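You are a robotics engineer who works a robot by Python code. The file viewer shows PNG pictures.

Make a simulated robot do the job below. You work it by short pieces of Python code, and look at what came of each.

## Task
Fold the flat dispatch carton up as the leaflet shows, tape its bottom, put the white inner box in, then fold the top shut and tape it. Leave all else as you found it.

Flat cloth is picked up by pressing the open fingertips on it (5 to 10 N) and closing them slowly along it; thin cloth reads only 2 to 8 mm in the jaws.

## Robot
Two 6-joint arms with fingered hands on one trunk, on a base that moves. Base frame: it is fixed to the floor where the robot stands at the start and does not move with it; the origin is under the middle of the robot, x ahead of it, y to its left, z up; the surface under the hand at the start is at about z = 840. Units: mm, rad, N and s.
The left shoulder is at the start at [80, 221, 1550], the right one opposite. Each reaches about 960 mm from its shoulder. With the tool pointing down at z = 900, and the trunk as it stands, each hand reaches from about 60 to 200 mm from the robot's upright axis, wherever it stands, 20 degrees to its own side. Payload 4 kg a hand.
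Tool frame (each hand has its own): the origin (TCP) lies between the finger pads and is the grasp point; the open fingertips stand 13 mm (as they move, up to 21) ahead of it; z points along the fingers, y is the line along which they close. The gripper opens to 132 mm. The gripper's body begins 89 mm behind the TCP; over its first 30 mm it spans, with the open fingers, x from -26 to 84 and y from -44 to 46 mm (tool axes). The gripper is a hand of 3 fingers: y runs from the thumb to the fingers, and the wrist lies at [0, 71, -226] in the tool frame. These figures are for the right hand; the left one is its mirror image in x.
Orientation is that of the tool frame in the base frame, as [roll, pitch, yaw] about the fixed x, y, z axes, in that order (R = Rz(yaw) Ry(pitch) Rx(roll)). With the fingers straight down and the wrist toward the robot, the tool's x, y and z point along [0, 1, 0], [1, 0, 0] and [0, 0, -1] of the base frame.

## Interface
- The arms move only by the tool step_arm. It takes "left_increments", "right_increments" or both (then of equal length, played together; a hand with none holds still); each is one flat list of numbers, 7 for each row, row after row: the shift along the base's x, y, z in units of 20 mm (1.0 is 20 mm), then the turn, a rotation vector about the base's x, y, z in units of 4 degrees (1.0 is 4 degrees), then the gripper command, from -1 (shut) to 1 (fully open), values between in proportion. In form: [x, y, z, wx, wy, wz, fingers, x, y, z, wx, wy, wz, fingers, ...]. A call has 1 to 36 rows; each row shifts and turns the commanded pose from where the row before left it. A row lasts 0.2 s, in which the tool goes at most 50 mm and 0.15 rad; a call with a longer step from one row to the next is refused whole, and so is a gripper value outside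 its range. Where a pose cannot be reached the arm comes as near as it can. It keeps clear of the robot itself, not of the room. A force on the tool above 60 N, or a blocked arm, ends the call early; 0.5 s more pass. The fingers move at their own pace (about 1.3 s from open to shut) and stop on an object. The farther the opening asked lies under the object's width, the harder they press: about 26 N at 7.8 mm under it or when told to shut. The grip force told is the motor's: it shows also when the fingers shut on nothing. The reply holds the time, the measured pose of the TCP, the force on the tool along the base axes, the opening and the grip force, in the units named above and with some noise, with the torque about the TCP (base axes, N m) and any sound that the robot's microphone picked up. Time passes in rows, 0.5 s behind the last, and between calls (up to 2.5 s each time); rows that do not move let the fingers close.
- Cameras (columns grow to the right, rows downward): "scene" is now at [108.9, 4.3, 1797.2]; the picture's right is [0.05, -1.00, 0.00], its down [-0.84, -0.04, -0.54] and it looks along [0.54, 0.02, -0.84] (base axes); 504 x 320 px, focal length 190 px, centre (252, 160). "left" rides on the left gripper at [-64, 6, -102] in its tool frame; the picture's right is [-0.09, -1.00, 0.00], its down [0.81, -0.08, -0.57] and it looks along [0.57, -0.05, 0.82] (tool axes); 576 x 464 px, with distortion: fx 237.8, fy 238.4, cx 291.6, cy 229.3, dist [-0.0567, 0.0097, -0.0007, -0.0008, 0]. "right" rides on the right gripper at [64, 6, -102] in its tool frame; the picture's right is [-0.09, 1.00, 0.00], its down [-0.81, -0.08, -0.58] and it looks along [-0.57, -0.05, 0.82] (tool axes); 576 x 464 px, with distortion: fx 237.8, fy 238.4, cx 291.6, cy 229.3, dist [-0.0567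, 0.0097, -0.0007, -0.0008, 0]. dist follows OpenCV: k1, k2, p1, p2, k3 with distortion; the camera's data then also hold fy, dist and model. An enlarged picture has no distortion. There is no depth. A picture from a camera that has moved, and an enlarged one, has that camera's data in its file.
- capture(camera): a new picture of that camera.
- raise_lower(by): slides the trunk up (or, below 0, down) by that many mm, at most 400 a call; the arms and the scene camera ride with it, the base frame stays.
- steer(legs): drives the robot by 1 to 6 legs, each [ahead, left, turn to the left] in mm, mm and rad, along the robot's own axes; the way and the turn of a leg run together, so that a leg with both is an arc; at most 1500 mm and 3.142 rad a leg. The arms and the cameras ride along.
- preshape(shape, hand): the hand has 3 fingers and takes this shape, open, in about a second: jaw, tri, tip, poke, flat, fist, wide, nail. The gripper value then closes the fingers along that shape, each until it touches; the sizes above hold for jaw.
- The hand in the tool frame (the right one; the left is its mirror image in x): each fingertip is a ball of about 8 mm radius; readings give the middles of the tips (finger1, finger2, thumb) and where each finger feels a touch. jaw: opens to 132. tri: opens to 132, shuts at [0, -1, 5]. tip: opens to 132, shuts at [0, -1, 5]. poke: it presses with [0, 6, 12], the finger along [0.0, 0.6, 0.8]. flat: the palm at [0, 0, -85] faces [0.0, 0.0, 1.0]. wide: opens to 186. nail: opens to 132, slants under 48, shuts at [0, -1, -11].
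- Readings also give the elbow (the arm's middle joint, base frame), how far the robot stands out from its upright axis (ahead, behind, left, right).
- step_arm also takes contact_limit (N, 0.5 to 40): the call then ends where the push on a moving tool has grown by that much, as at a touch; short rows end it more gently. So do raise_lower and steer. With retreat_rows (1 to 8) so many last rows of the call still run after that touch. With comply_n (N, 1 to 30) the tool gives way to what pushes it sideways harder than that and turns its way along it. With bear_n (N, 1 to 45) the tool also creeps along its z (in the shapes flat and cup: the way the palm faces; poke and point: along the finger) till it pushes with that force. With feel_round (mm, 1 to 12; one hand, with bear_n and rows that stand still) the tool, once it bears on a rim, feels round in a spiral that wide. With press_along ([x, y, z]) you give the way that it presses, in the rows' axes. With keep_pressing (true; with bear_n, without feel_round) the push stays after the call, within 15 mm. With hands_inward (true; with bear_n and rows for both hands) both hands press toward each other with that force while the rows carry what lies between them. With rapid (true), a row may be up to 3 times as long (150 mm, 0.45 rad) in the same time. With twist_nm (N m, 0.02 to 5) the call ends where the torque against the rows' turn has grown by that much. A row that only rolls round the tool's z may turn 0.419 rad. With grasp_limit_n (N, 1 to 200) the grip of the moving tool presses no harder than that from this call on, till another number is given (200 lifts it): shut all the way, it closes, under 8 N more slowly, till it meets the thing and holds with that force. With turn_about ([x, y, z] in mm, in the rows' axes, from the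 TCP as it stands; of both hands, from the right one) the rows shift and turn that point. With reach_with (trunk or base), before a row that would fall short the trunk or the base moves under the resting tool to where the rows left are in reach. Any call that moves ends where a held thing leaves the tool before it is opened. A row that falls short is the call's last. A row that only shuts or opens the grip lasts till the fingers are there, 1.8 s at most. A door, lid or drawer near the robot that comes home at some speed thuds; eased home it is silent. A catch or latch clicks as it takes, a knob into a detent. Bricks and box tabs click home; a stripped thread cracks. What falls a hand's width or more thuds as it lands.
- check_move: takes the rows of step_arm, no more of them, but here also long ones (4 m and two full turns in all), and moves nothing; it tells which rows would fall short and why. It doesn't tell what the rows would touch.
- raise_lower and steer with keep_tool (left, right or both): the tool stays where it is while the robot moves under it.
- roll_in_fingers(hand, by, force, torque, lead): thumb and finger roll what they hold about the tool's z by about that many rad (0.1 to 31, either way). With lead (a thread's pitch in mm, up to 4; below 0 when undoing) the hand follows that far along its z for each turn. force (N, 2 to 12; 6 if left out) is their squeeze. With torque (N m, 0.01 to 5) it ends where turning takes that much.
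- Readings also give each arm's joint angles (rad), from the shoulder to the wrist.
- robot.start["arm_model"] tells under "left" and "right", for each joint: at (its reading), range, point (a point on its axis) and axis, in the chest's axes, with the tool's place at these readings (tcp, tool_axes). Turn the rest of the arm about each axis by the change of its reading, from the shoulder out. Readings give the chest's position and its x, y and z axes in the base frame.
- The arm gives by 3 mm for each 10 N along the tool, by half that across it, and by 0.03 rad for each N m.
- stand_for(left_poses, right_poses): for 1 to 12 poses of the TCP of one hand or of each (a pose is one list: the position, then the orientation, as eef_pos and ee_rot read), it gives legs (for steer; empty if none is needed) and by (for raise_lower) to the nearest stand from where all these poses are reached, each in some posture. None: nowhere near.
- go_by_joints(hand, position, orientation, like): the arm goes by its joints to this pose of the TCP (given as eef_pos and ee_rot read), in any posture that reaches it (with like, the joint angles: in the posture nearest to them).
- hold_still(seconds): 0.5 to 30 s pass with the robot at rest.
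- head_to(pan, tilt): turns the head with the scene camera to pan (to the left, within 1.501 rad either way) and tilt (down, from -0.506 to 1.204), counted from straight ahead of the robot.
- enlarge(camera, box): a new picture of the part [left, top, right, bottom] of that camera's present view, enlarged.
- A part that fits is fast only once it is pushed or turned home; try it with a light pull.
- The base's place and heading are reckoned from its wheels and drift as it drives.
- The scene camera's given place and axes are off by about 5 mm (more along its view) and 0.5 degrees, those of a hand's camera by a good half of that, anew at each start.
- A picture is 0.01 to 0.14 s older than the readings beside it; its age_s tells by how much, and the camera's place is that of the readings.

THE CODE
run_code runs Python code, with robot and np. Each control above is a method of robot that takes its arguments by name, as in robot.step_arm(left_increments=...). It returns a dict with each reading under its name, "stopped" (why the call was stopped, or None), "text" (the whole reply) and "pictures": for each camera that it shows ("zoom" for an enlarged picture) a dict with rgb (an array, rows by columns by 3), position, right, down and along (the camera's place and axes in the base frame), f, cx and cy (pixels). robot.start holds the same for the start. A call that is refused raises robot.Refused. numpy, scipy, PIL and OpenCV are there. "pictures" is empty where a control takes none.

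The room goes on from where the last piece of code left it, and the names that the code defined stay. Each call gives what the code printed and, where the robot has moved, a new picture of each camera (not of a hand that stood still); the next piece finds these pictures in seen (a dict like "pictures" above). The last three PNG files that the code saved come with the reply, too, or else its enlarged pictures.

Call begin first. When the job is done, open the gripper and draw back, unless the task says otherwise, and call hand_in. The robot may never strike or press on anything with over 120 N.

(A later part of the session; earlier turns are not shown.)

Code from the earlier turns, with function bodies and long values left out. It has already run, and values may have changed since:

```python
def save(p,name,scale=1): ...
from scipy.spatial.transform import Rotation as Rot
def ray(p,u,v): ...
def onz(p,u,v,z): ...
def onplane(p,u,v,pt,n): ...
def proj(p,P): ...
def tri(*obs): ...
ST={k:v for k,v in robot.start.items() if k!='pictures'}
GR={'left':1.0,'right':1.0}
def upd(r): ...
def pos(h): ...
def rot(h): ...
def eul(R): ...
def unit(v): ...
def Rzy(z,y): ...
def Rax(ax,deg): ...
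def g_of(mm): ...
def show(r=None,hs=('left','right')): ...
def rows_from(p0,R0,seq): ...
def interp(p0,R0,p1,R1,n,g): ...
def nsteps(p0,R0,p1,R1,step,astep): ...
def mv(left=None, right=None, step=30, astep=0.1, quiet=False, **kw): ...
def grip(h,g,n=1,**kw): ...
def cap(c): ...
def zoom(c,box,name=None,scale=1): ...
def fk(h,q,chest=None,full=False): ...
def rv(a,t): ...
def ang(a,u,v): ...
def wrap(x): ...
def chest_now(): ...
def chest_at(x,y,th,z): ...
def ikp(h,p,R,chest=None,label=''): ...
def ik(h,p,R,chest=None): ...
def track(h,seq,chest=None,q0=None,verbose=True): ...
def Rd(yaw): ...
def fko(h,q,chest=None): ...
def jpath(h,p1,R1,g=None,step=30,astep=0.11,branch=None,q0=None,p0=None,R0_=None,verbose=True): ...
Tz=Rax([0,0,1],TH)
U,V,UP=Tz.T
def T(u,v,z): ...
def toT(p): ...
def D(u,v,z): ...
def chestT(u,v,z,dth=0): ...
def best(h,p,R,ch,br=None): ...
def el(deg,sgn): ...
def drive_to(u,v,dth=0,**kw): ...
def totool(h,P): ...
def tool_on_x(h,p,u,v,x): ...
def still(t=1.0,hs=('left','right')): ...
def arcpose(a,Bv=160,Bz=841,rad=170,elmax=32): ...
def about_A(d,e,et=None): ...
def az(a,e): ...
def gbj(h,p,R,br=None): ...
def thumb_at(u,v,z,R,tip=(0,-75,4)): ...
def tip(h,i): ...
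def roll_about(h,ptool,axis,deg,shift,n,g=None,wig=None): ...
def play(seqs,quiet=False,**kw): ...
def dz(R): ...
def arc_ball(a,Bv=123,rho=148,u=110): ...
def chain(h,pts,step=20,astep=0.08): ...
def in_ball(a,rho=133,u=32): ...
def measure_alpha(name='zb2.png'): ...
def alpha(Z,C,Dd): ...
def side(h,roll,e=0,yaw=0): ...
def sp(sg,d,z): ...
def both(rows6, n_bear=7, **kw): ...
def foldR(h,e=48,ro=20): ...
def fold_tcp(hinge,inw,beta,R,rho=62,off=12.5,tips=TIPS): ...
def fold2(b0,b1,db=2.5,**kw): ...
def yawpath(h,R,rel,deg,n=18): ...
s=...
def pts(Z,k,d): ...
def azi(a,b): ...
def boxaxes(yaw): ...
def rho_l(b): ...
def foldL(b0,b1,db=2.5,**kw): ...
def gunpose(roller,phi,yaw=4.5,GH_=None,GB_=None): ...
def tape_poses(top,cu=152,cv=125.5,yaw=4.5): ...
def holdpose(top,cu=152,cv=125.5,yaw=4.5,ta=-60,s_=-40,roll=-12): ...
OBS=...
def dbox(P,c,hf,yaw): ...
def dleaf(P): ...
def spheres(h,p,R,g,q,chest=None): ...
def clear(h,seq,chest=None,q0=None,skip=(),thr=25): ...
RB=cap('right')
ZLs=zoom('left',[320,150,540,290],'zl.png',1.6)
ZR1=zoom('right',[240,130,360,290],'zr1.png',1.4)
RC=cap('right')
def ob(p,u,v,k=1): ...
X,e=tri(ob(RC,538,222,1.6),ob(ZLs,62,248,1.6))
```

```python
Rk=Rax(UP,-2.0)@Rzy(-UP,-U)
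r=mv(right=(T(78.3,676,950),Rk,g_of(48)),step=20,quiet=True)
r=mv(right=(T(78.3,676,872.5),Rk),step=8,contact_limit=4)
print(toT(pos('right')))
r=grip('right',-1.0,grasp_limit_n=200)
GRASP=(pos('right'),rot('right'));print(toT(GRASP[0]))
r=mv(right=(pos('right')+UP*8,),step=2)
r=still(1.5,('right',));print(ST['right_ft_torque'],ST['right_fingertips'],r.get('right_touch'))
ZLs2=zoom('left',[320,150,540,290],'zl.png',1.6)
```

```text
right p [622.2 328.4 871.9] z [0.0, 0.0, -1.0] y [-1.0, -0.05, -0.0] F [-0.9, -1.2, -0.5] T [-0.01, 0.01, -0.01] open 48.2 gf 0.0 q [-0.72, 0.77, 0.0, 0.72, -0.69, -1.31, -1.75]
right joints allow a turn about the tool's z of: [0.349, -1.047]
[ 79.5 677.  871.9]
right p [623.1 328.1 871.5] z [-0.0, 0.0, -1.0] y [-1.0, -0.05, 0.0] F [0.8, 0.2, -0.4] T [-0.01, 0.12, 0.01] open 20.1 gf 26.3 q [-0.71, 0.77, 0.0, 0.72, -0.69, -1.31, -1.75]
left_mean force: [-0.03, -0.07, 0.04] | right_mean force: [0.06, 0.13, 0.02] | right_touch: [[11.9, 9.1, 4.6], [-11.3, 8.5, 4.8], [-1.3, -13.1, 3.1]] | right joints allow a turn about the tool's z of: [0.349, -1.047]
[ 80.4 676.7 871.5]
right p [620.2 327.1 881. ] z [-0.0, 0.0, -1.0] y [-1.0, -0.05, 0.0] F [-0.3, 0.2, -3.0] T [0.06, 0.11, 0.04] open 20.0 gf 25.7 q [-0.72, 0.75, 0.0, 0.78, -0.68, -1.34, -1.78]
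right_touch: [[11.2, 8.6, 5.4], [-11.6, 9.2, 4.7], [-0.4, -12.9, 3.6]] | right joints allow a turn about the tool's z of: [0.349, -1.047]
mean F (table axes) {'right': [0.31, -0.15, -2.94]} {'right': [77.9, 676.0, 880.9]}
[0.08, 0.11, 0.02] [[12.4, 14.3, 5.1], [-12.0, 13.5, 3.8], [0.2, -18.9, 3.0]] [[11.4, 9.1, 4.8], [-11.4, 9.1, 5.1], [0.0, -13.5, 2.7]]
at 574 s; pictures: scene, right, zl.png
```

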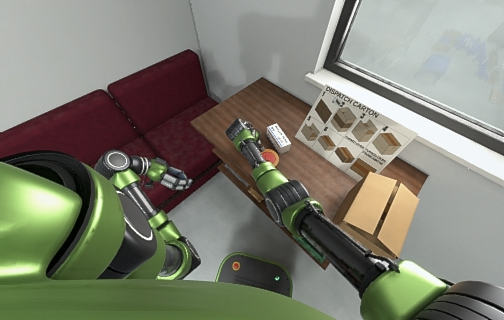

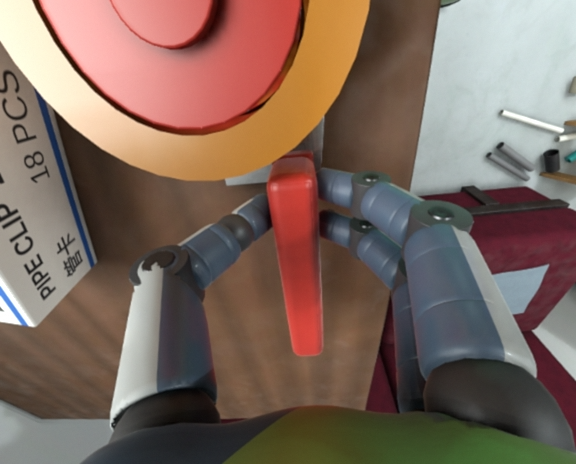

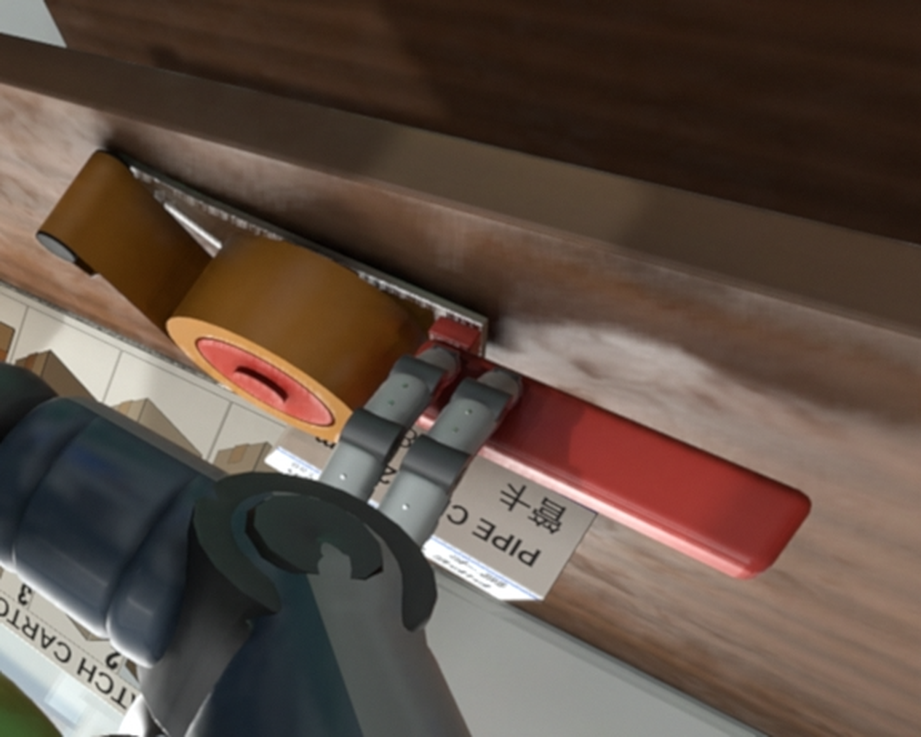

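```python
def wrench(h,t=1.0):
    r=upd(robot.hold_still(seconds=t));F=np.array(r.get(h+'_mean force',r[h+'_wrist_force']))@Tz
    Tq=np.array(r[h+'_ft_torque'])@Tz
    print(h,'F',np.round(F,2).tolist(),'T',np.round(Tq,2).tolist(),'p',toT(pos(h)),'open',ST[h+'_opening'],'touch',r.get(h+'_touch'));return F,Tq
wrench('right')
for k in range(2):
    r=mv(right=(pos('right')+UP*6,),step=2,quiet=True);wrench('right')
ZLs2=zoom('left',[320,150,540,290],'zl.png',1.6)
```

```text
right F [0.07, -0.34, -3.1] T [0.07, 0.1, 0.01] p [ 77.9 676.  880.9] open 20.0 touch [[10.5, 9.0, 5.0], [-11.5, 9.0, 4.5], [-0.1, -13.0, 3.0]]
right F [0.1, 0.16, -3.35] T [0.14, 0.12, 0.03] p [ 78.2 675.1 885.2] open 20.1 touch [[11.2, 9.3, 5.2], [-11.9, 8.7, 4.1], [-0.6, -12.7, 3.2]]
right F [-0.19, 0.08, -3.56] T [0.17, 0.14, -0.01] p [ 78.9 675.1 891.9] open 20.1 touch [[12.0, 9.2, 5.5], [-12.6, 9.3, 3.7], [0.2, -12.9, 3.4]]
at 580 s; pictures: scene, right, zl.png
```

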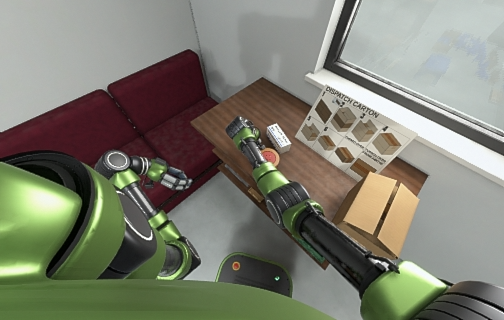

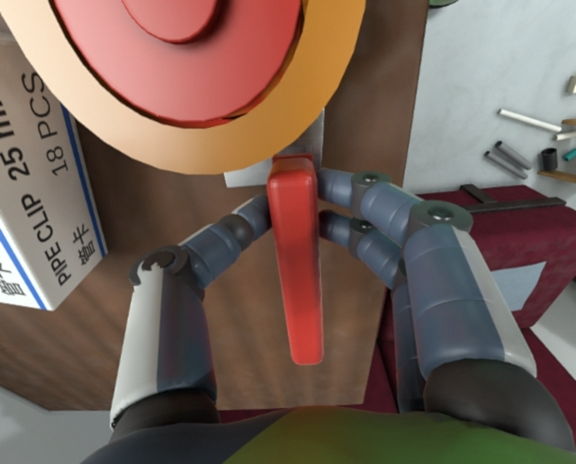

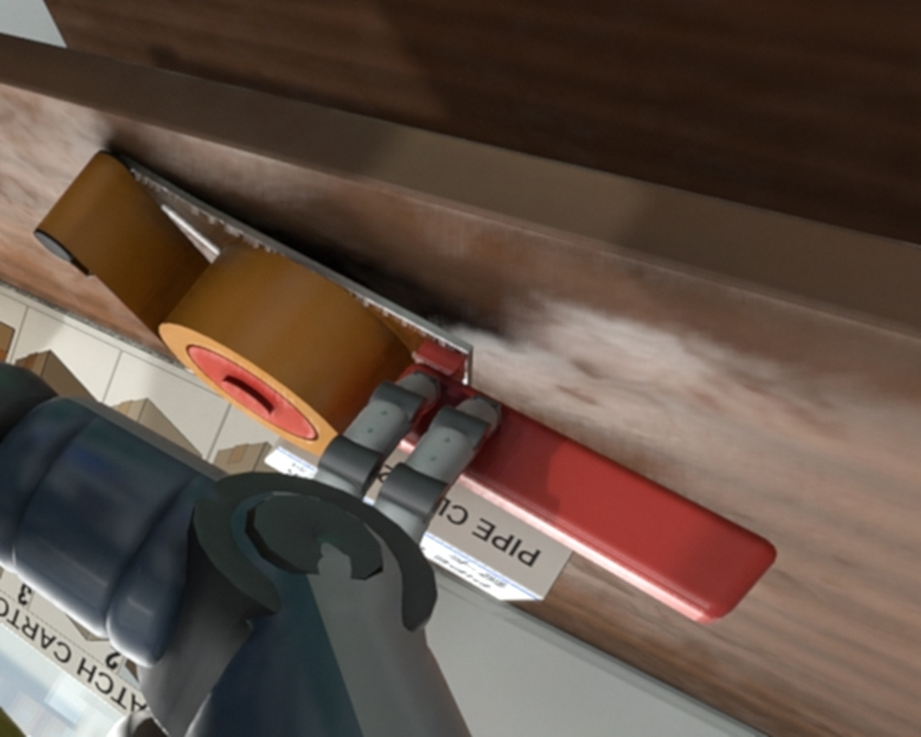

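```python
Pv=T(41,478,840);relg=GRASP[0]-Pv;gax=az(-2,0)
def tipup(th,lag=4): 
    return (Pv+Rax(gax,th+1e-6)@relg,Rax(gax,th-lag+1e-6)@GRASP[1],-1.0)
seq=[tipup(t) for t in np.arange(8,56.1,2)]
p,R,_=seq[-1]
seq2=interp(p,R,p+D(0,20,60),Rax(gax,62)@GRASP[1],8,-1.0)
seq3=interp(*seq2[-1][:2],T(60,600,1130),Rax(gax,90)@GRASP[1],12,-1.0)
track('right',seq+seq2+seq3);clear('right',seq+seq2+seq3,skip=('gun',))
r=play({'right':seq},contact_limit=8);wrench('right')
ZLs2=zoom('left',[280,120,560,400],'zl.png',1.4)
```

```text
right min margin 0.45 at 33/45 [-0.47, 0.03, 0.0, 2.11, -0.23, -0.93, -1.66] jump 0.14 end [-0.49, -0.06, 0.0, 2.04, -0.41, -0.44, -1.19]
right clearance ok
right p [ 629.7  216.2 1024.5] z [-0.04, 0.79, -0.61] y [-1.0, -0.05, -0.0] F [0.7, 0.5, -3.7] T [0.13, 0.09, 0.0] open 19.6 gf 25.7 q [-0.47, 0.01, 0.0, 2.06, -0.28, -1.02, -1.76]
right_touch: [[12.0, 8.2, 4.6], [-10.9, 7.5, 5.4], [0.1, -13.8, 3.1]] | right joints allow a turn about the tool's z of: [1.571, -0.698]
right F [0.25, 0.1, -4.15] T [0.14, 0.13, -0.03] p [  76.2  564.5 1022.2] open 19.6 touch [[12.2, 7.8, 3.5], [-10.9, 7.5, 4.7], [-0.5, -13.7, 3.7]]
at 589 s; pictures: scene, right, zl.png
```

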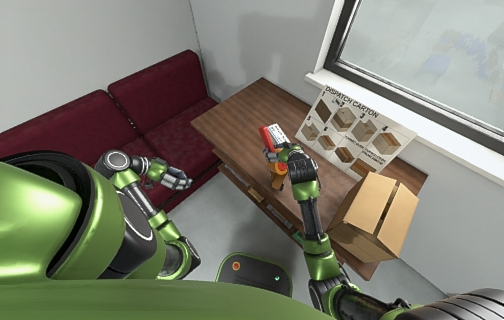

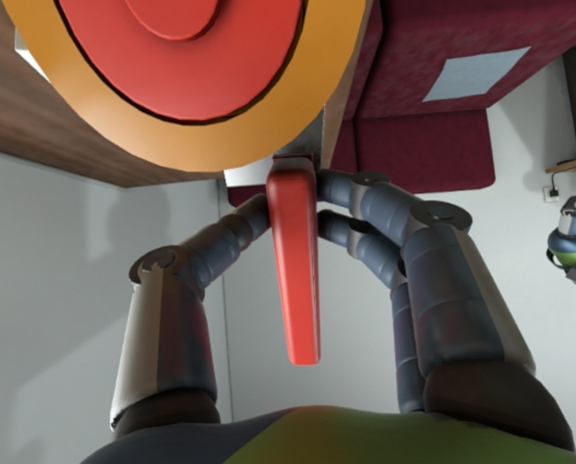

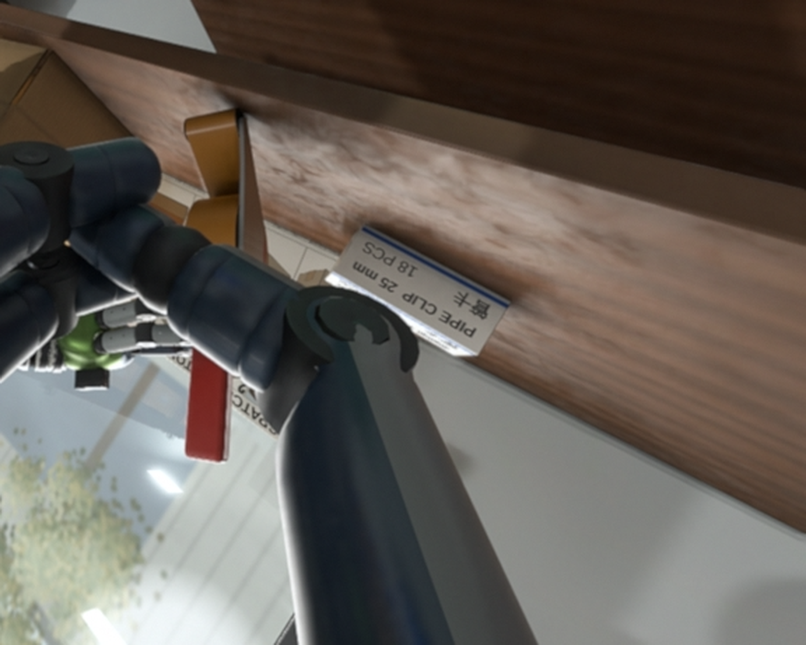

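```python
r=play({'right':seq2+seq3});wrench('right',1.5)
r=grip('left',1.0)
u,v=proj(cap('left'),T(30,600,1030))[0];print(u,v)
```

```text
right p [ 609.4  249.4 1132.2] z [-0.05, 1.0, -0.0] y [-1.0, -0.05, 0.0] F [0.4, -0.4, -4.2] T [-0.03, 0.09, -0.02] open 19.7 gf 25.8 q [-0.49, -0.07, 0.0, 2.05, -0.4, -0.45, -1.2]
right_touch: [[11.3, 7.0, 4.8], [-11.2, 8.2, 5.3], [0.2, -13.7, 2.8]] | right joints allow a turn about the tool's z of: [5.411, -0.349]
right F [0.0, -0.09, -4.34] T [-0.02, 0.08, -0.02] p [  59.9  599.5 1132.4] open 19.7 touch [[12.2, 8.3, 4.2], [-10.6, 7.8, 4.7], [-0.1, -13.9, 2.8]]
left p [ 296.7  305.6 1018.4] z [0.49, -0.71, -0.51] y [-0.51, -0.71, 0.5] F [0.9, -0.2, -0.7] T [-0.01, -0.06, -0.02] open 132.1 gf 0.1 q [0.95, -0.04, 0.0, 2.14, 0.88, -2.01, -2.74]
left_mean force: [0.1, 0.05, 0.03] | right_mean force: [-0.2, -0.16, -4.26] | right_touch: [[12.1, 8.6, 3.9], [-11.2, 7.0, 5.3], [0.6, -13.5, 3.2]] | left joints allow a turn about the tool's z of: [0.349, 0.0]
339.1277327980769 274.7385290316686
at 597 s; pictures: scene, right, left
```

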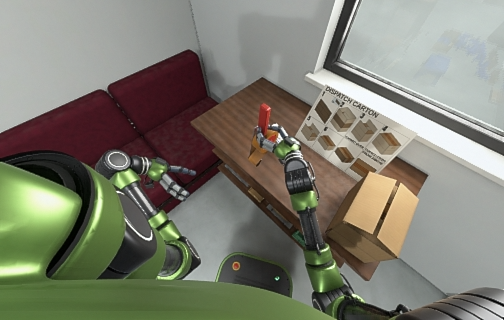

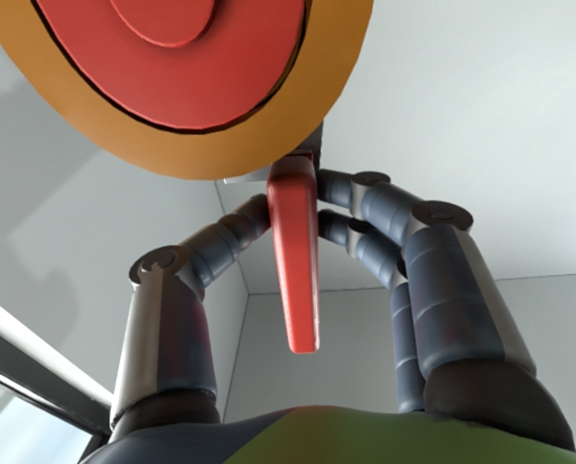

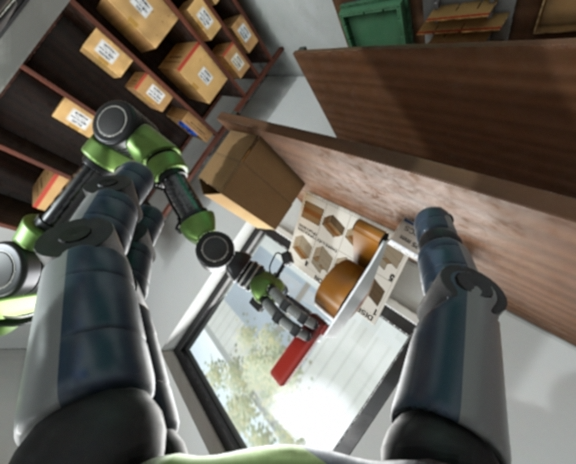

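```python
upd(robot.raise_lower(by=172))
r=drive_to(-400,70,0)
r=upd(robot.head_to(pan=0.0,tilt=1.0))
print(ST['chest position'],toT(pos('left')),toT(pos('right')))
q=np.array(ST['right_joint angles']);print(q.round(2).tolist())
def gunpt(p,R,h,b,l=0): 
    # gun coords -> world (nominal grip)
    return p+R@np.array([187.5-h,-(b-31.0)-2.5,l+4.0])
print('roller',toT(gunpt(pos('right'),rot('right'),0,0)))
for qq in ([q[0],0.2,0,1.9,-1.5,-0.35,-0.1],[q[0],0.2,0,1.9,-1.5,0.35,-0.1],[0.0,0.2,0,1.9,-1.3,-0.35,-0.3],[0.0,0.2,0,1.9,-1.3,0.5,-0.3]):
    p,R=fko('right',qq);print(toT(p),(R[:,2]@Tz).round(2).tolist(),(R[:,0]@Tz).round(2).tolist(),toT(gunpt(p,R,0,0)))
ikp('right',*gunpose(T(290,137,1120),90))
```

```text
left p [ 506.2   35.2 1190.5] z [0.08, -0.86, -0.51] y [-0.79, -0.37, 0.5] F [0.1, 0.3, 0.7] T [-0.03, 0.0, 0.01] open 132.1 gf 0.2 q [0.95, -0.04, 0.0, 2.15, 0.88, -2.01, -2.74]
right p [ 750.7 -167.5 1305.6] z [0.44, 0.9, -0.0] y [-0.9, 0.44, 0.0] F [-0.7, -0.6, -5.2] T [-0.01, 0.09, -0.03] open 20.1 gf 26.0 q [-0.49, -0.07, 0.0, 2.06, -0.39, -0.46, -1.21]
right_touch: [[11.6, 7.8, 3.9], [-11.2, 8.0, 5.5], [0.3, -14.2, 2.5]]
[200.5, -322.4, 0.09]
[203.1, -315.4, 1576.0] [ -63.2  394.4 1190.6] [ 164.7  170.7 1305.4]
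[-0.49, -0.07, 0.0, 2.06, -0.39, -0.46, -1.21]
roller [ 141.3  189.1 1118.1]
[ 236.1  163.9 1466.6] [0.57, 0.7, 0.44] [0.43, 0.21, -0.88] [ 299.   224.9 1298.3]
[ 113.2  267.  1444.1] [-0.03, 0.97, 0.25] [0.48, 0.23, -0.84] [ 178.5  317.5 1273.3]
[ 325.  -130.9 1452.6] [0.85, 0.36, 0.39] [0.42, -0.01, -0.91] [ 397.4 -104.8 1279.3]
[ 227.3   36.3 1449.8] [0.29, 0.93, 0.24] [0.62, 0.01, -0.78] [ 324.8   52.5 1287.8]
 right [(1.08, [-0.09, 0.62, 0.0, 1.11, -1.72, 0.87, 0.22]), (0.08, [-0.09, 0.62, 0.0, 1.11, 1.43, -0.87, -2.92])]
at 604 s; pictures: scene, right, left
```

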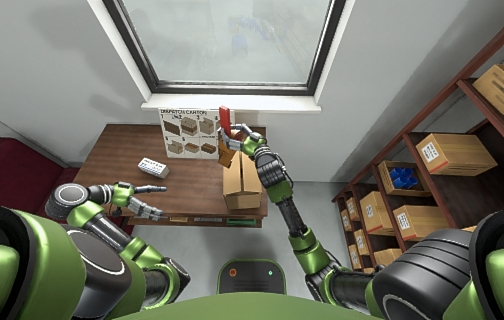

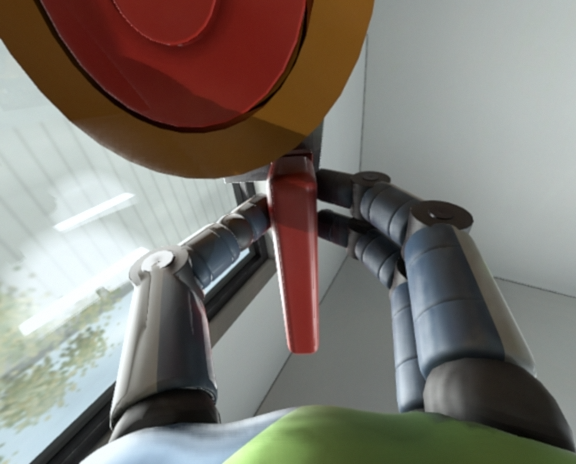

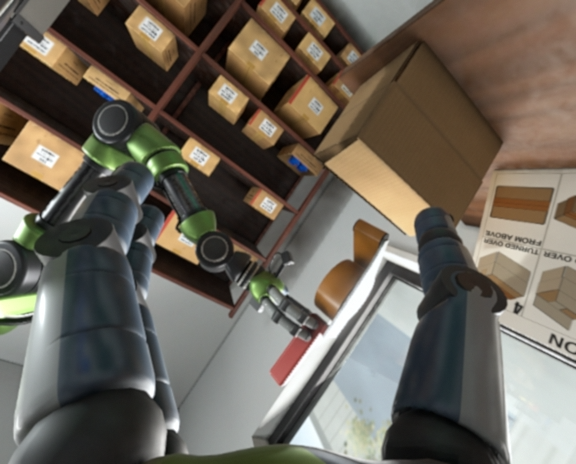

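```python
def qpath(h,q1,n):
    q0=np.array(ST[h+'_joint angles']);a,Ra=fko(h,q0);e0=pos(h)-a;w0=Rot.from_matrix(rot(h)@Ra.T).as_rotvec();seq=[]
    for i in range(1,n+1):
        t=i/n;p,R=fko(h,q0+(np.array(q1)-q0)*t);seq.append((p+e0*(1-t),Rot.from_rotvec(w0*(1-t)).as_matrix()@R,GR[h]))
    return seq
W1=[-0.2,0.05,0,1.8,-1.5,-0.3,-0.05];W2=[-0.2,0.05,0,1.8,-1.5,0.55,-0.05]
seq=qpath('right',W1,24)
print(np.array([toT(gunpt(p,R,0,0)) for p,R,g in seq])[::4].T)
p2,R2=fko('right',W2);print(toT(p2),toT(gunpt(p2,R2,0,0)),(R2.T@Tz).round(2).tolist())
r=play({'right':seq})
```

```text
[[ 151.3  189.8  225.3  257.2  285.1  309. ]
 [ 183.6  160.2  135.3  109.6   84.    59. ]
 [1118.3 1120.6 1124.4 1129.1 1133.9 1137.9]]
[ 161.   146.6 1306.5] [ 188.7  170.8 1120.4] [[0.29, 0.09, -0.95], [-0.95, 0.13, -0.28], [0.1, 0.99, 0.12]]
right p [ 888.8 -327.7 1322.1] z [0.74, 0.63, 0.25] y [-0.63, 0.77, -0.08] F [-0.1, -0.6, -3.7] T [0.02, 0.11, 0.0] open 20.1 gf 26.2 q [-0.2, 0.04, 0.0, 1.81, -1.51, -0.3, -0.04]
right_touch: [[12.5, 9.2, 4.7], [-11.3, 7.8, 4.7], [0.3, -14.5, 3.2]] | right joints allow a turn about the tool's z of: [0.0, 0.0]
at 610 s; pictures: scene, right
```

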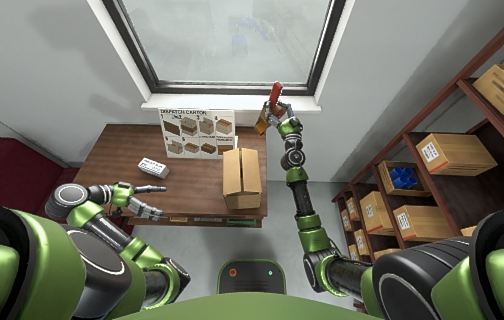

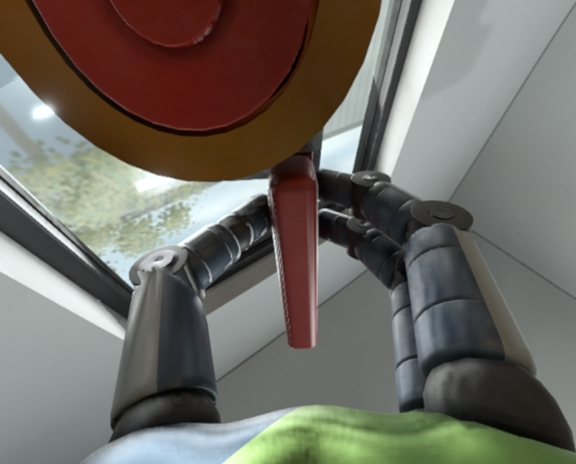

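```python
W2=[0.0,0.08,0,1.8,-1.5,0.5,-0.05];p2,R2=fko('right',W2);print(toT(gunpt(p2,R2,0,0)))
r=upd(robot.go_by_joints(hand='right',position=[float(x) for x in p2],orientation=eul(R2),like=W2));show(r,('right',))
GH,GB=187.5,33.5
pg,Rg_=gunpose(T(290,137,1110),92)
seq=chain('right',[(pg,Rg_)],step=15,astep=0.05);track('right',seq)
```

```text
[ 265.9   57.6 1139.3]
right p [ 825.9 -294.5 1323.8] z [0.25, 0.96, 0.14] y [-0.91, 0.28, -0.29] F [-0.8, 0.5, -4.3] T [-0.04, 0.19, -0.04] open 19.9 gf 26.0 q [0.0, 0.07, 0.0, 1.81, -1.51, 0.5, -0.04]
right_touch: [[12.3, 9.0, 3.9], [-10.4, 7.8, 4.0], [0.2, -13.7, 2.7]]
right min margin 0.80 at 0/12 [-0.01, 0.12, 0.0, 1.77, -1.57, 0.53, 0.03] jump 0.10 end [-0.09, 0.63, 0.0, 1.07, -1.71, 0.86, 0.22]
at 612 s; pictures: scene, right
```

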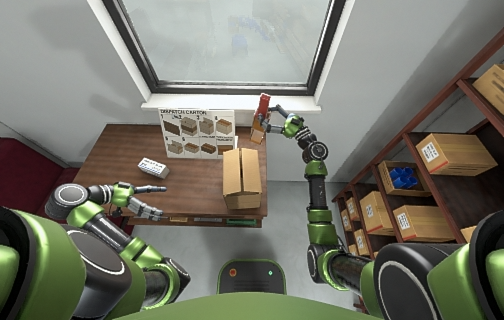

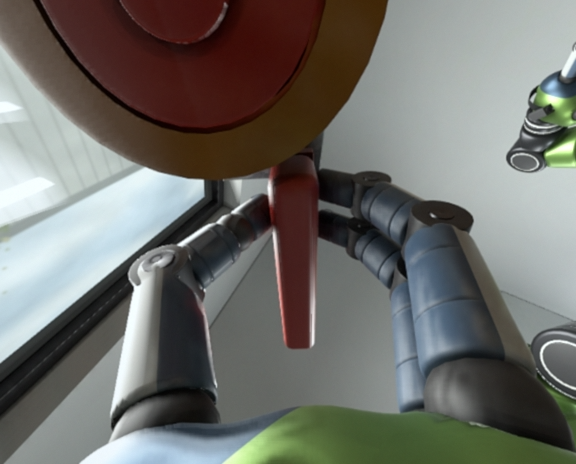

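```python
Z=zoom('scene',[200,130,290,220],'zb2.png',1.8)
def holdR(ta=-45,pitch=11,roll=10):
    R=Rzy(az(ta,0),az(ta+90,0))
    link=az(ta-11,0)
    R=Rax(link,roll)@R
    return Rax(az(ta-11+90,0),pitch)@R
for ta in (-35,-45,-55):
    R=holdR(ta);p=thumb_at(120,108,1041,R)
    ikp('left',p,R,label=ta)
    print([ (n,toT(c).round().tolist()) for n,c,r_ in spheres('left',p,R,1,ik('left',p,R)[0][1]) if n in('tip','palm','cam','blk','wrist')])
```

```text
-35 left [(0.55, [0.17, -0.07, 0.0, 1.49, 1.33, -1.46, -0.19]), (0.05, [0.17, -0.07, 0.0, 1.49, -1.81, 1.46, 2.95])]
[('tip', [208.0, 228.0, 1060.0]), ('tip', [208.0, 222.0, 1083.0]), ('tip', [121.0, 109.0, 1041.0]), ('palm', [84.0, 244.0, 1077.0]), ('palm', [63.0, 216.0, 1070.0]), ('cam', [77.0, 219.0, 1137.0]), ('blk', [65.0, 246.0, 1038.0]), ('wrist', [20.0, 353.0, 1106.0])]
-45 left [(0.37, [0.18, 0.05, 0.0, 1.35, 1.3, -1.64, -0.25]), (0.11, [0.18, 0.05, 0.0, 1.35, -1.84, 1.64, 2.89])]
[('tip', [227.0, 211.0, 1060.0]), ('tip', [226.0, 205.0, 1083.0]), ('tip', [121.0, 109.0, 1041.0]), ('palm', [108.0, 248.0, 1077.0]), ('palm', [83.0, 224.0, 1070.0]), ('cam', [97.0, 224.0, 1137.0]), ('blk', [90.0, 253.0, 1038.0]), ('wrist', [64.0, 366.0, 1106.0])]
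-55 left [(0.22, [0.18, 0.19, 0.0, 1.18, 1.26, -1.79, -0.33]), (0.19, [0.18, 0.19, 0.0, 1.18, -1.88, 1.79, 2.81])]
[('tip', [243.0, 191.0, 1060.0]), ('tip', [241.0, 185.0, 1083.0]), ('tip', [121.0, 109.0, 1041.0]), ('palm', [133.0, 248.0, 1077.0]), ('palm', [103.0, 229.0, 1070.0]), ('cam', [118.0, 226.0, 1137.0]), ('blk', [116.0, 256.0, 1038.0]), ('wrist', [110.0, 372.0, 1106.0])]
at 612 s; pictures: zb2.png
```

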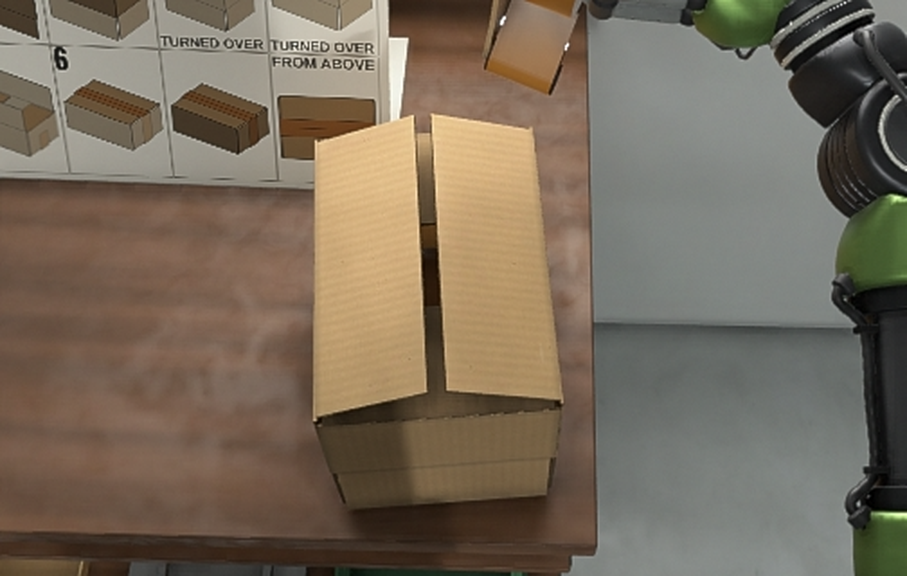

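```python
o=pts(Z,1.8,dict(NL=((315,416),1031),NR=((562,400),1031),FL=((316,141),1031),FR=((531,128),1031),sN=((437,392),1058),sF=((423,115),1058),tc=((596,548),840),te=((10,531),840),leaf=((388,190),840)))
cB=(o['NL']+o['NR']+o['FL']+o['FR'])/4;yawB=(azi(o['NL'],o['FL'])+azi(o['NR'],o['FR']))/2;print(cB,yawB,azi(o['sN'],o['sF']),azi(o['NR'],o['NL'])-90)
OBS['carton']=((cB[0],cB[1],950),(124,88,110),yawB);OBS.pop('gun',None)
Rh=holdR(-38)
sl=jpath('left',thumb_at(60,290,1150,Rh),Rh,g=1,branch=-1);clear('left',sl)
```

```text
NL [  31.4  201.  1031. ]
NR [  44.3   29.5 1031. ]
FL [ 263.8  220.6 1031. ]
FR [ 277.7   49.3 1031. ]
sN [  38.2  115.5 1058. ]
sF [ 270.2  134.2 1058. ]
tc [ -3.   -5.5 840. ]
te [  7.8 472.1 840. ]
leaf [340.4 182.1 840. ]
[ 154.3  125.1 1031. ] 4.830658134467852 4.6128663670744 4.325855415725741
left n 27 margin -0.09 q1 [0.7, -0.0, 0.0, 1.73, 1.37, -2.1, -0.02] tcp range [ 511.6    0.7 1165.9] [ 675.2   27.  1245.2] tips range [ 450.2  -70.9 1144.4] [ 733.    65.  1330.2]
left clearance ok
at 612 s; pictures: none, as the robot has not moved
```

```python
ba,bl=boxaxes(4.7);BC=T(154,125,0)
def B(s_,l_,z): return BC+ba*s_+bl*l_+UP*z
def toB(p): d=np.array(p)-BC;return np.array([d@ba,d@bl,d[2]])
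def thumbB(s_,l_,z,R): return B(s_,l_,z)-R@np.array([0,-75,4.])
sl=jpath('left',thumbB(-40,10,1100,Rh),Rh,g=1,branch=-1);clear('left',sl)
print(np.array([np.r_[toT(x[0]+x[1]@np.array([0,75,4])),toT(x[0]+x[1]@np.array([0,-75,4]))] for x in sl])[::3].T)
print(toT(gunpt(pos('right'),rot('right'),0,0)),toT(pos('right')))
```

```text
left n 33 margin 0.38 q1 [0.25, -0.07, 0.0, 1.66, 1.32, -1.63, -0.05] tcp range [ 514.4 -149.6 1115.9] [ 742.3   25.6 1229.5] tips range [ 451.9 -224.  1096.8] [ 799.9   45.  1313.8]
left clearance ok
[[-113.3  -79.3  -43.6   -6.2   32.3   71.   108.5  143.   172.3  194.   205.9]
 [ 358.8  335.3  317.7  305.8  298.6  294.4  291.4  287.8  281.7  271.6  256.9]
 [1232.7 1254.1 1274.4 1291.  1301.3 1303.1 1295.1 1276.4 1247.3 1208.9 1163.5]
 [   5.    24.9   43.2   60.1   75.4   88.9  100.2  109.2  115.1  117.7  116.5]
 [ 403.7  376.3  349.6  323.5  298.2  273.4  248.9  224.5  199.8  174.7  149. ]
 [1152.3 1154.3 1156.3 1157.6 1157.6 1155.7 1151.4 1144.6 1135.3 1123.6 1109.9]]
[ 264.5   58.  1138.6] [ 228.1   38.8 1323.8]
at 612 s; pictures: none, as the robot has not moved
```

```python
r=robot.capture(camera='scene'); 
print(toT(pos('left')),toT(pos('right')))
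Z=zoom('scene',[150,40,370,240],'a.png',3)
```

```text
[ -63.1  393.9 1190.8] [ 228.1   38.8 1323.8]
at 612 s; pictures: a.png
```

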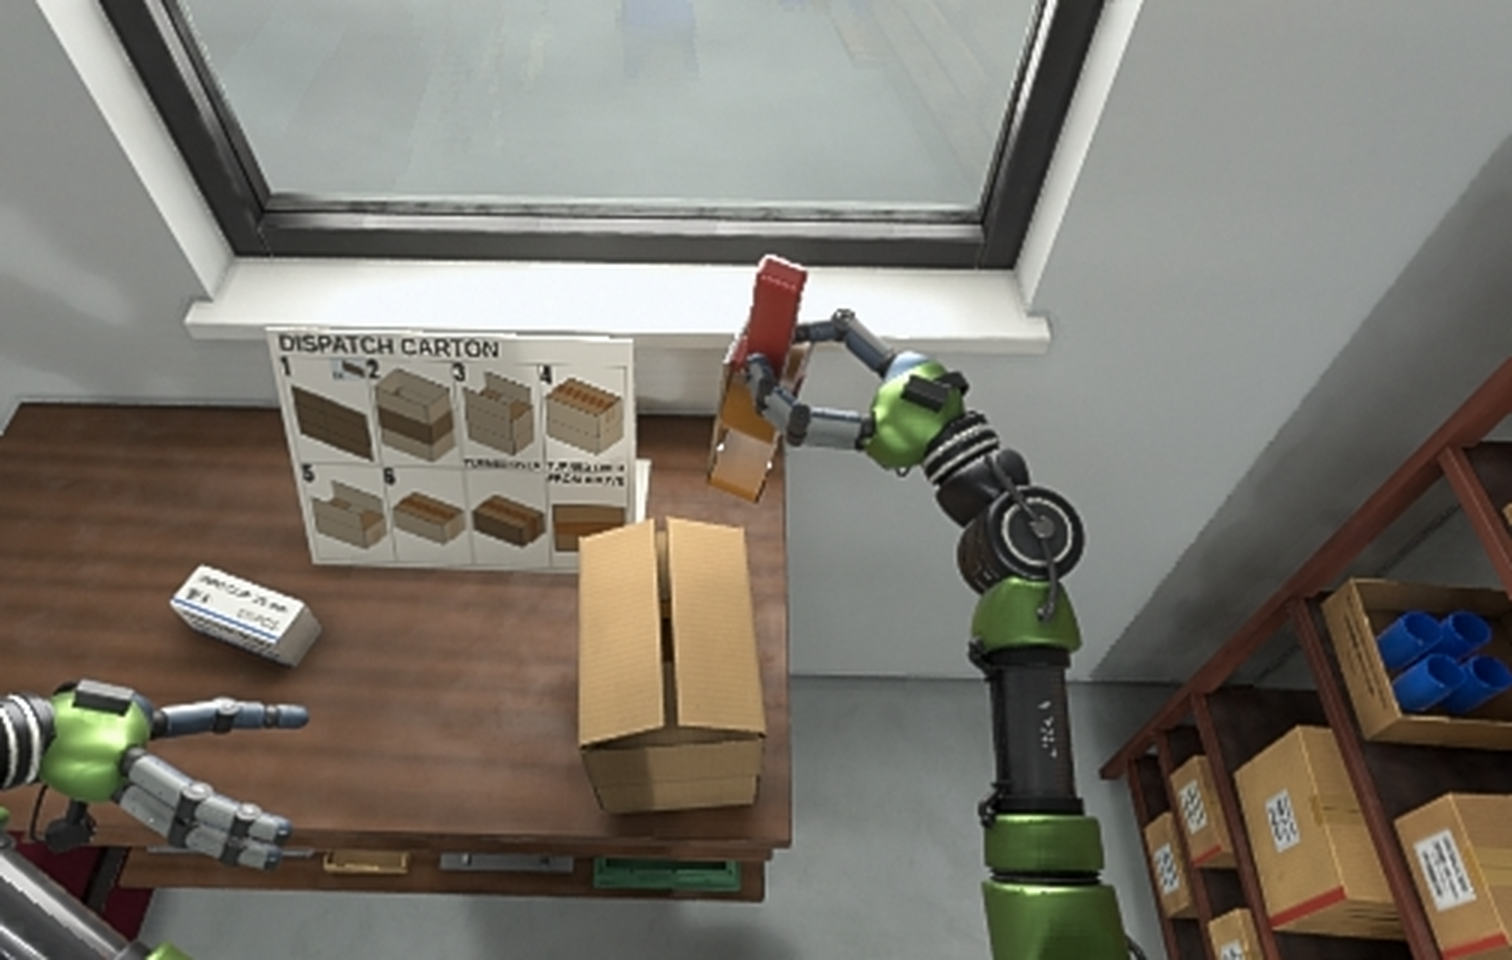

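```python
Z=zoom('scene',[185,85,255,130],'a.png',2)
Z2=zoom('scene',[235,70,290,125],'b.png',2)
p=cap('right');save(p,'c.png',2)
print(OBS)
```

```text
{'table': ((310, 550, 820), (310, 555, 20), 0), 'carton': ((np.float64(154.28543271924906), np.float64(125.09956715030542), 950), (124, 88, 110), np.float64(4.830658134467852)), 'white': ((250, 655, 873), (45, 75, 33), -15)}
at 612 s; pictures: a.png, b.png, c.png
```

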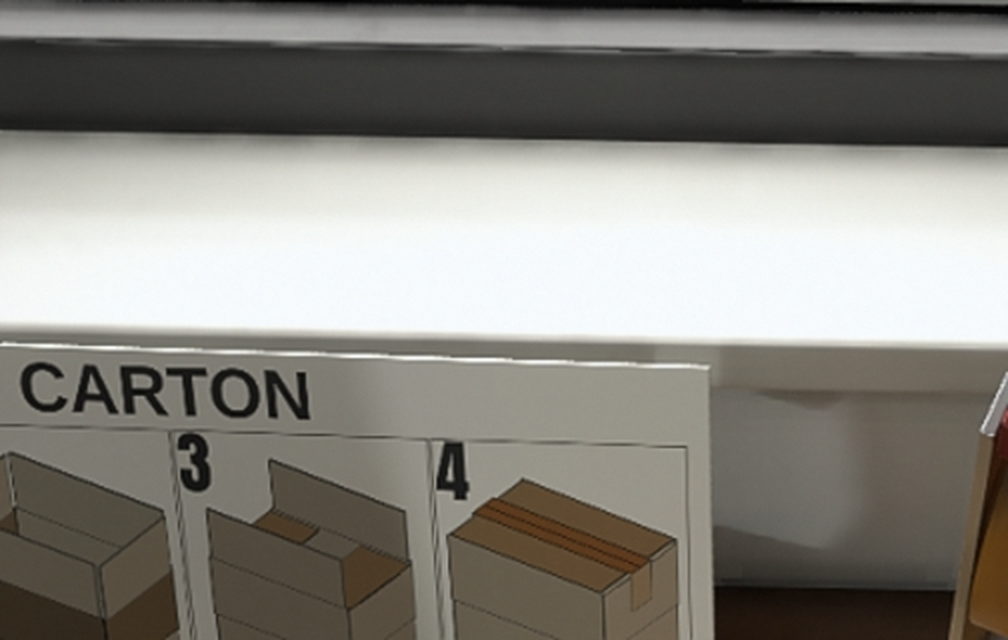

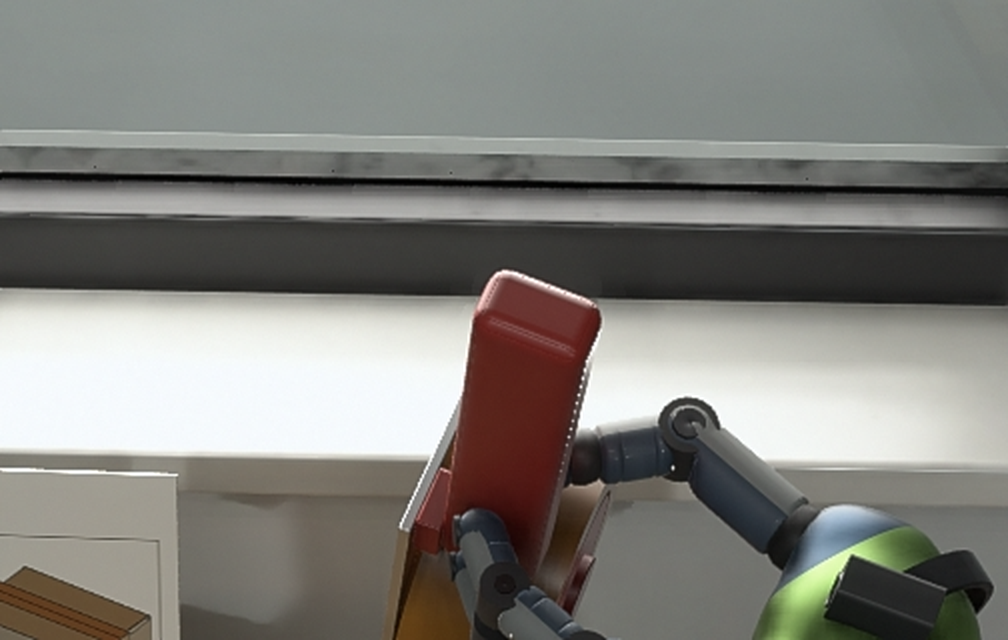

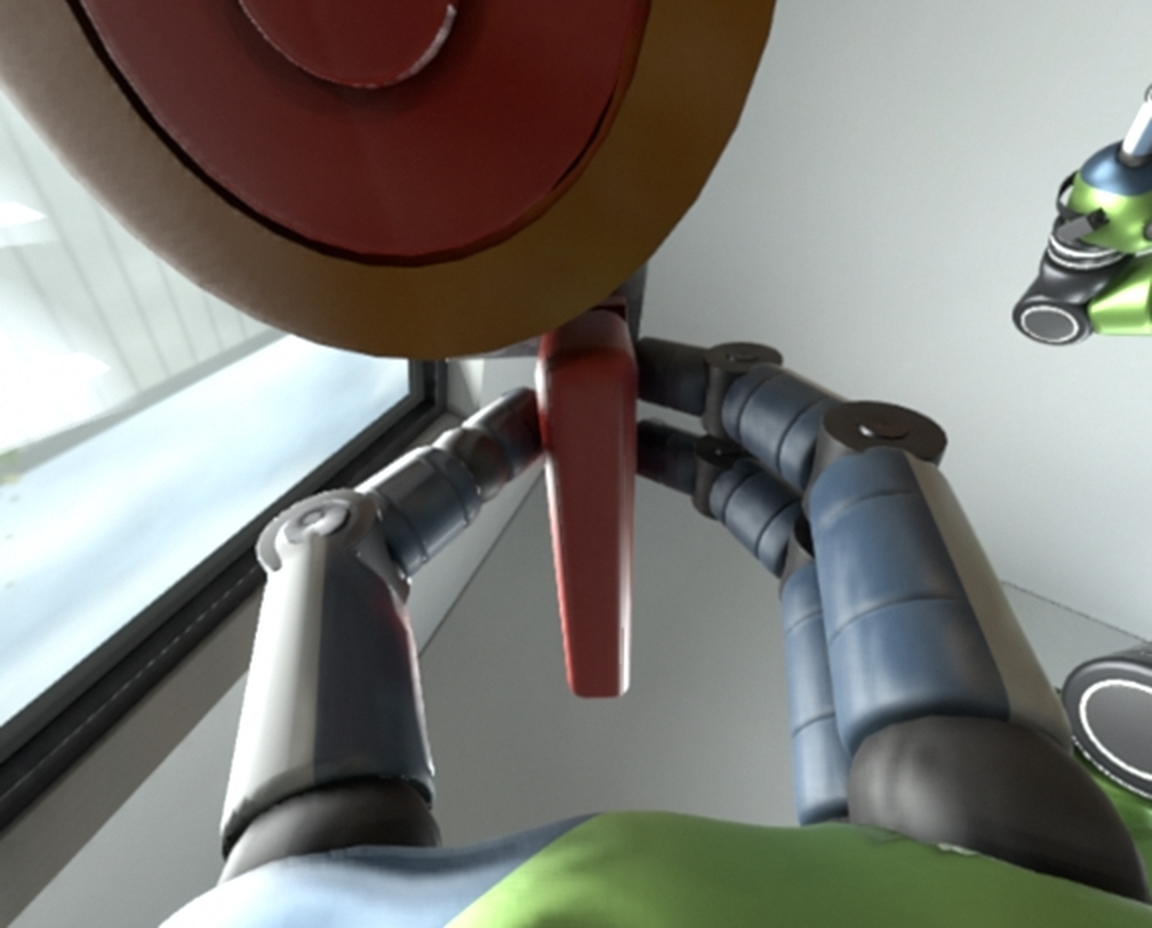

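```python
Z=zoom('scene',[172,112,268,172],'a.png',2)
Z2=zoom('scene',[255,125,305,157],'b.png',2)
Z3=zoom('scene',[235,145,335,225],'c.png',2)
```

```text
at 612 s; pictures: a.png, b.png, c.png
```

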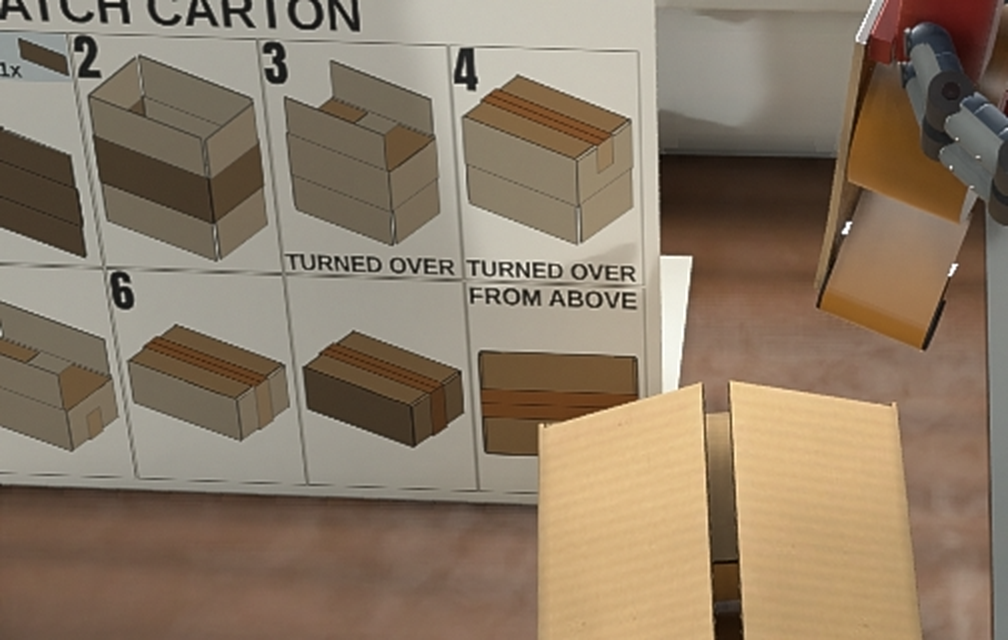

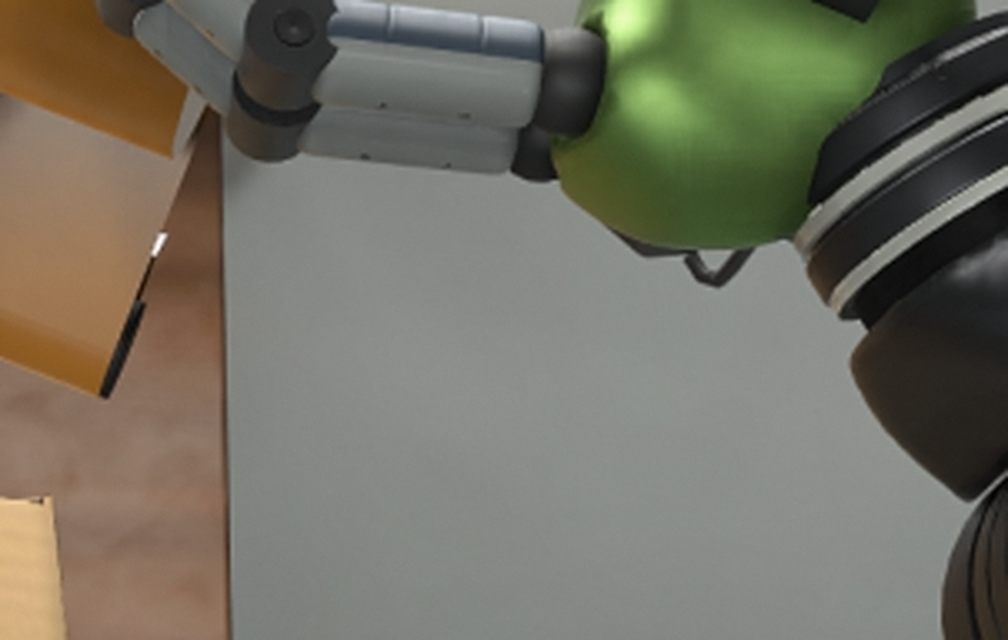

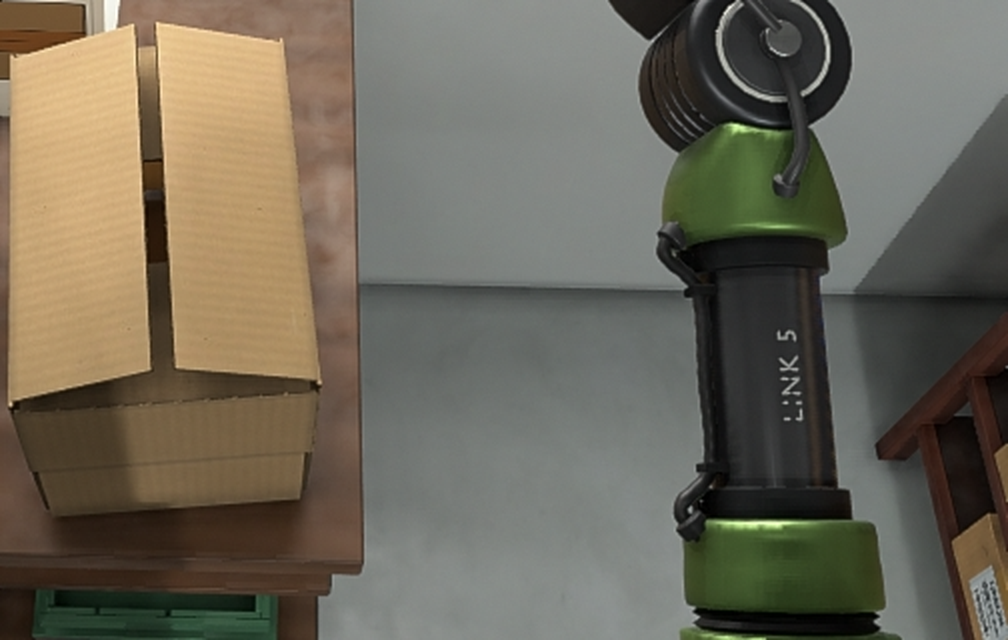

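```python
Rh=holdR(-38)
sl=jpath('left',thumbB(-40,10,1100,Rh),Rh,1.0)
clear('left',sl)
r=play({'left':sl})
for i in range(3): print(toB(tip('left',i)))
Z=zoom('scene',[180,110,340,230],'a.png',2)
p=cap('left');save(p,'b.png',2)
```

```text
left n 33 margin 0.38 q1 [0.25, -0.07, 0.0, 1.66, 1.32, -1.63, -0.05] tcp range [ 514.4 -149.6 1115.9] [ 742.3   25.6 1229.5] tips range [ 451.9 -224.  1096.8] [ 799.9   45.  1313.8]
left clearance ok
left p [ 743.3 -151.4 1115.3] z [0.83, -0.53, -0.16] y [0.56, 0.81, 0.2] F [-0.8, 0.4, 0.1] T [0.03, 0.02, -0.03] open 132.1 gf 0.0 q [0.24, -0.08, 0.0, 1.66, 1.32, -1.62, -0.06]
right_touch: [[12.3, 9.4, 3.7], [-10.2, 7.8, 4.3], [0.3, -13.9, 3.0]] | left joints allow a turn about the tool's z of: [2.793, -2.443]
[-451.4  537.6 1141.2]
[-450.5  542.6 1117.7]
[-563.4  446.2 1099.8]
at 619 s; pictures: scene, left, a.png, b.png
```

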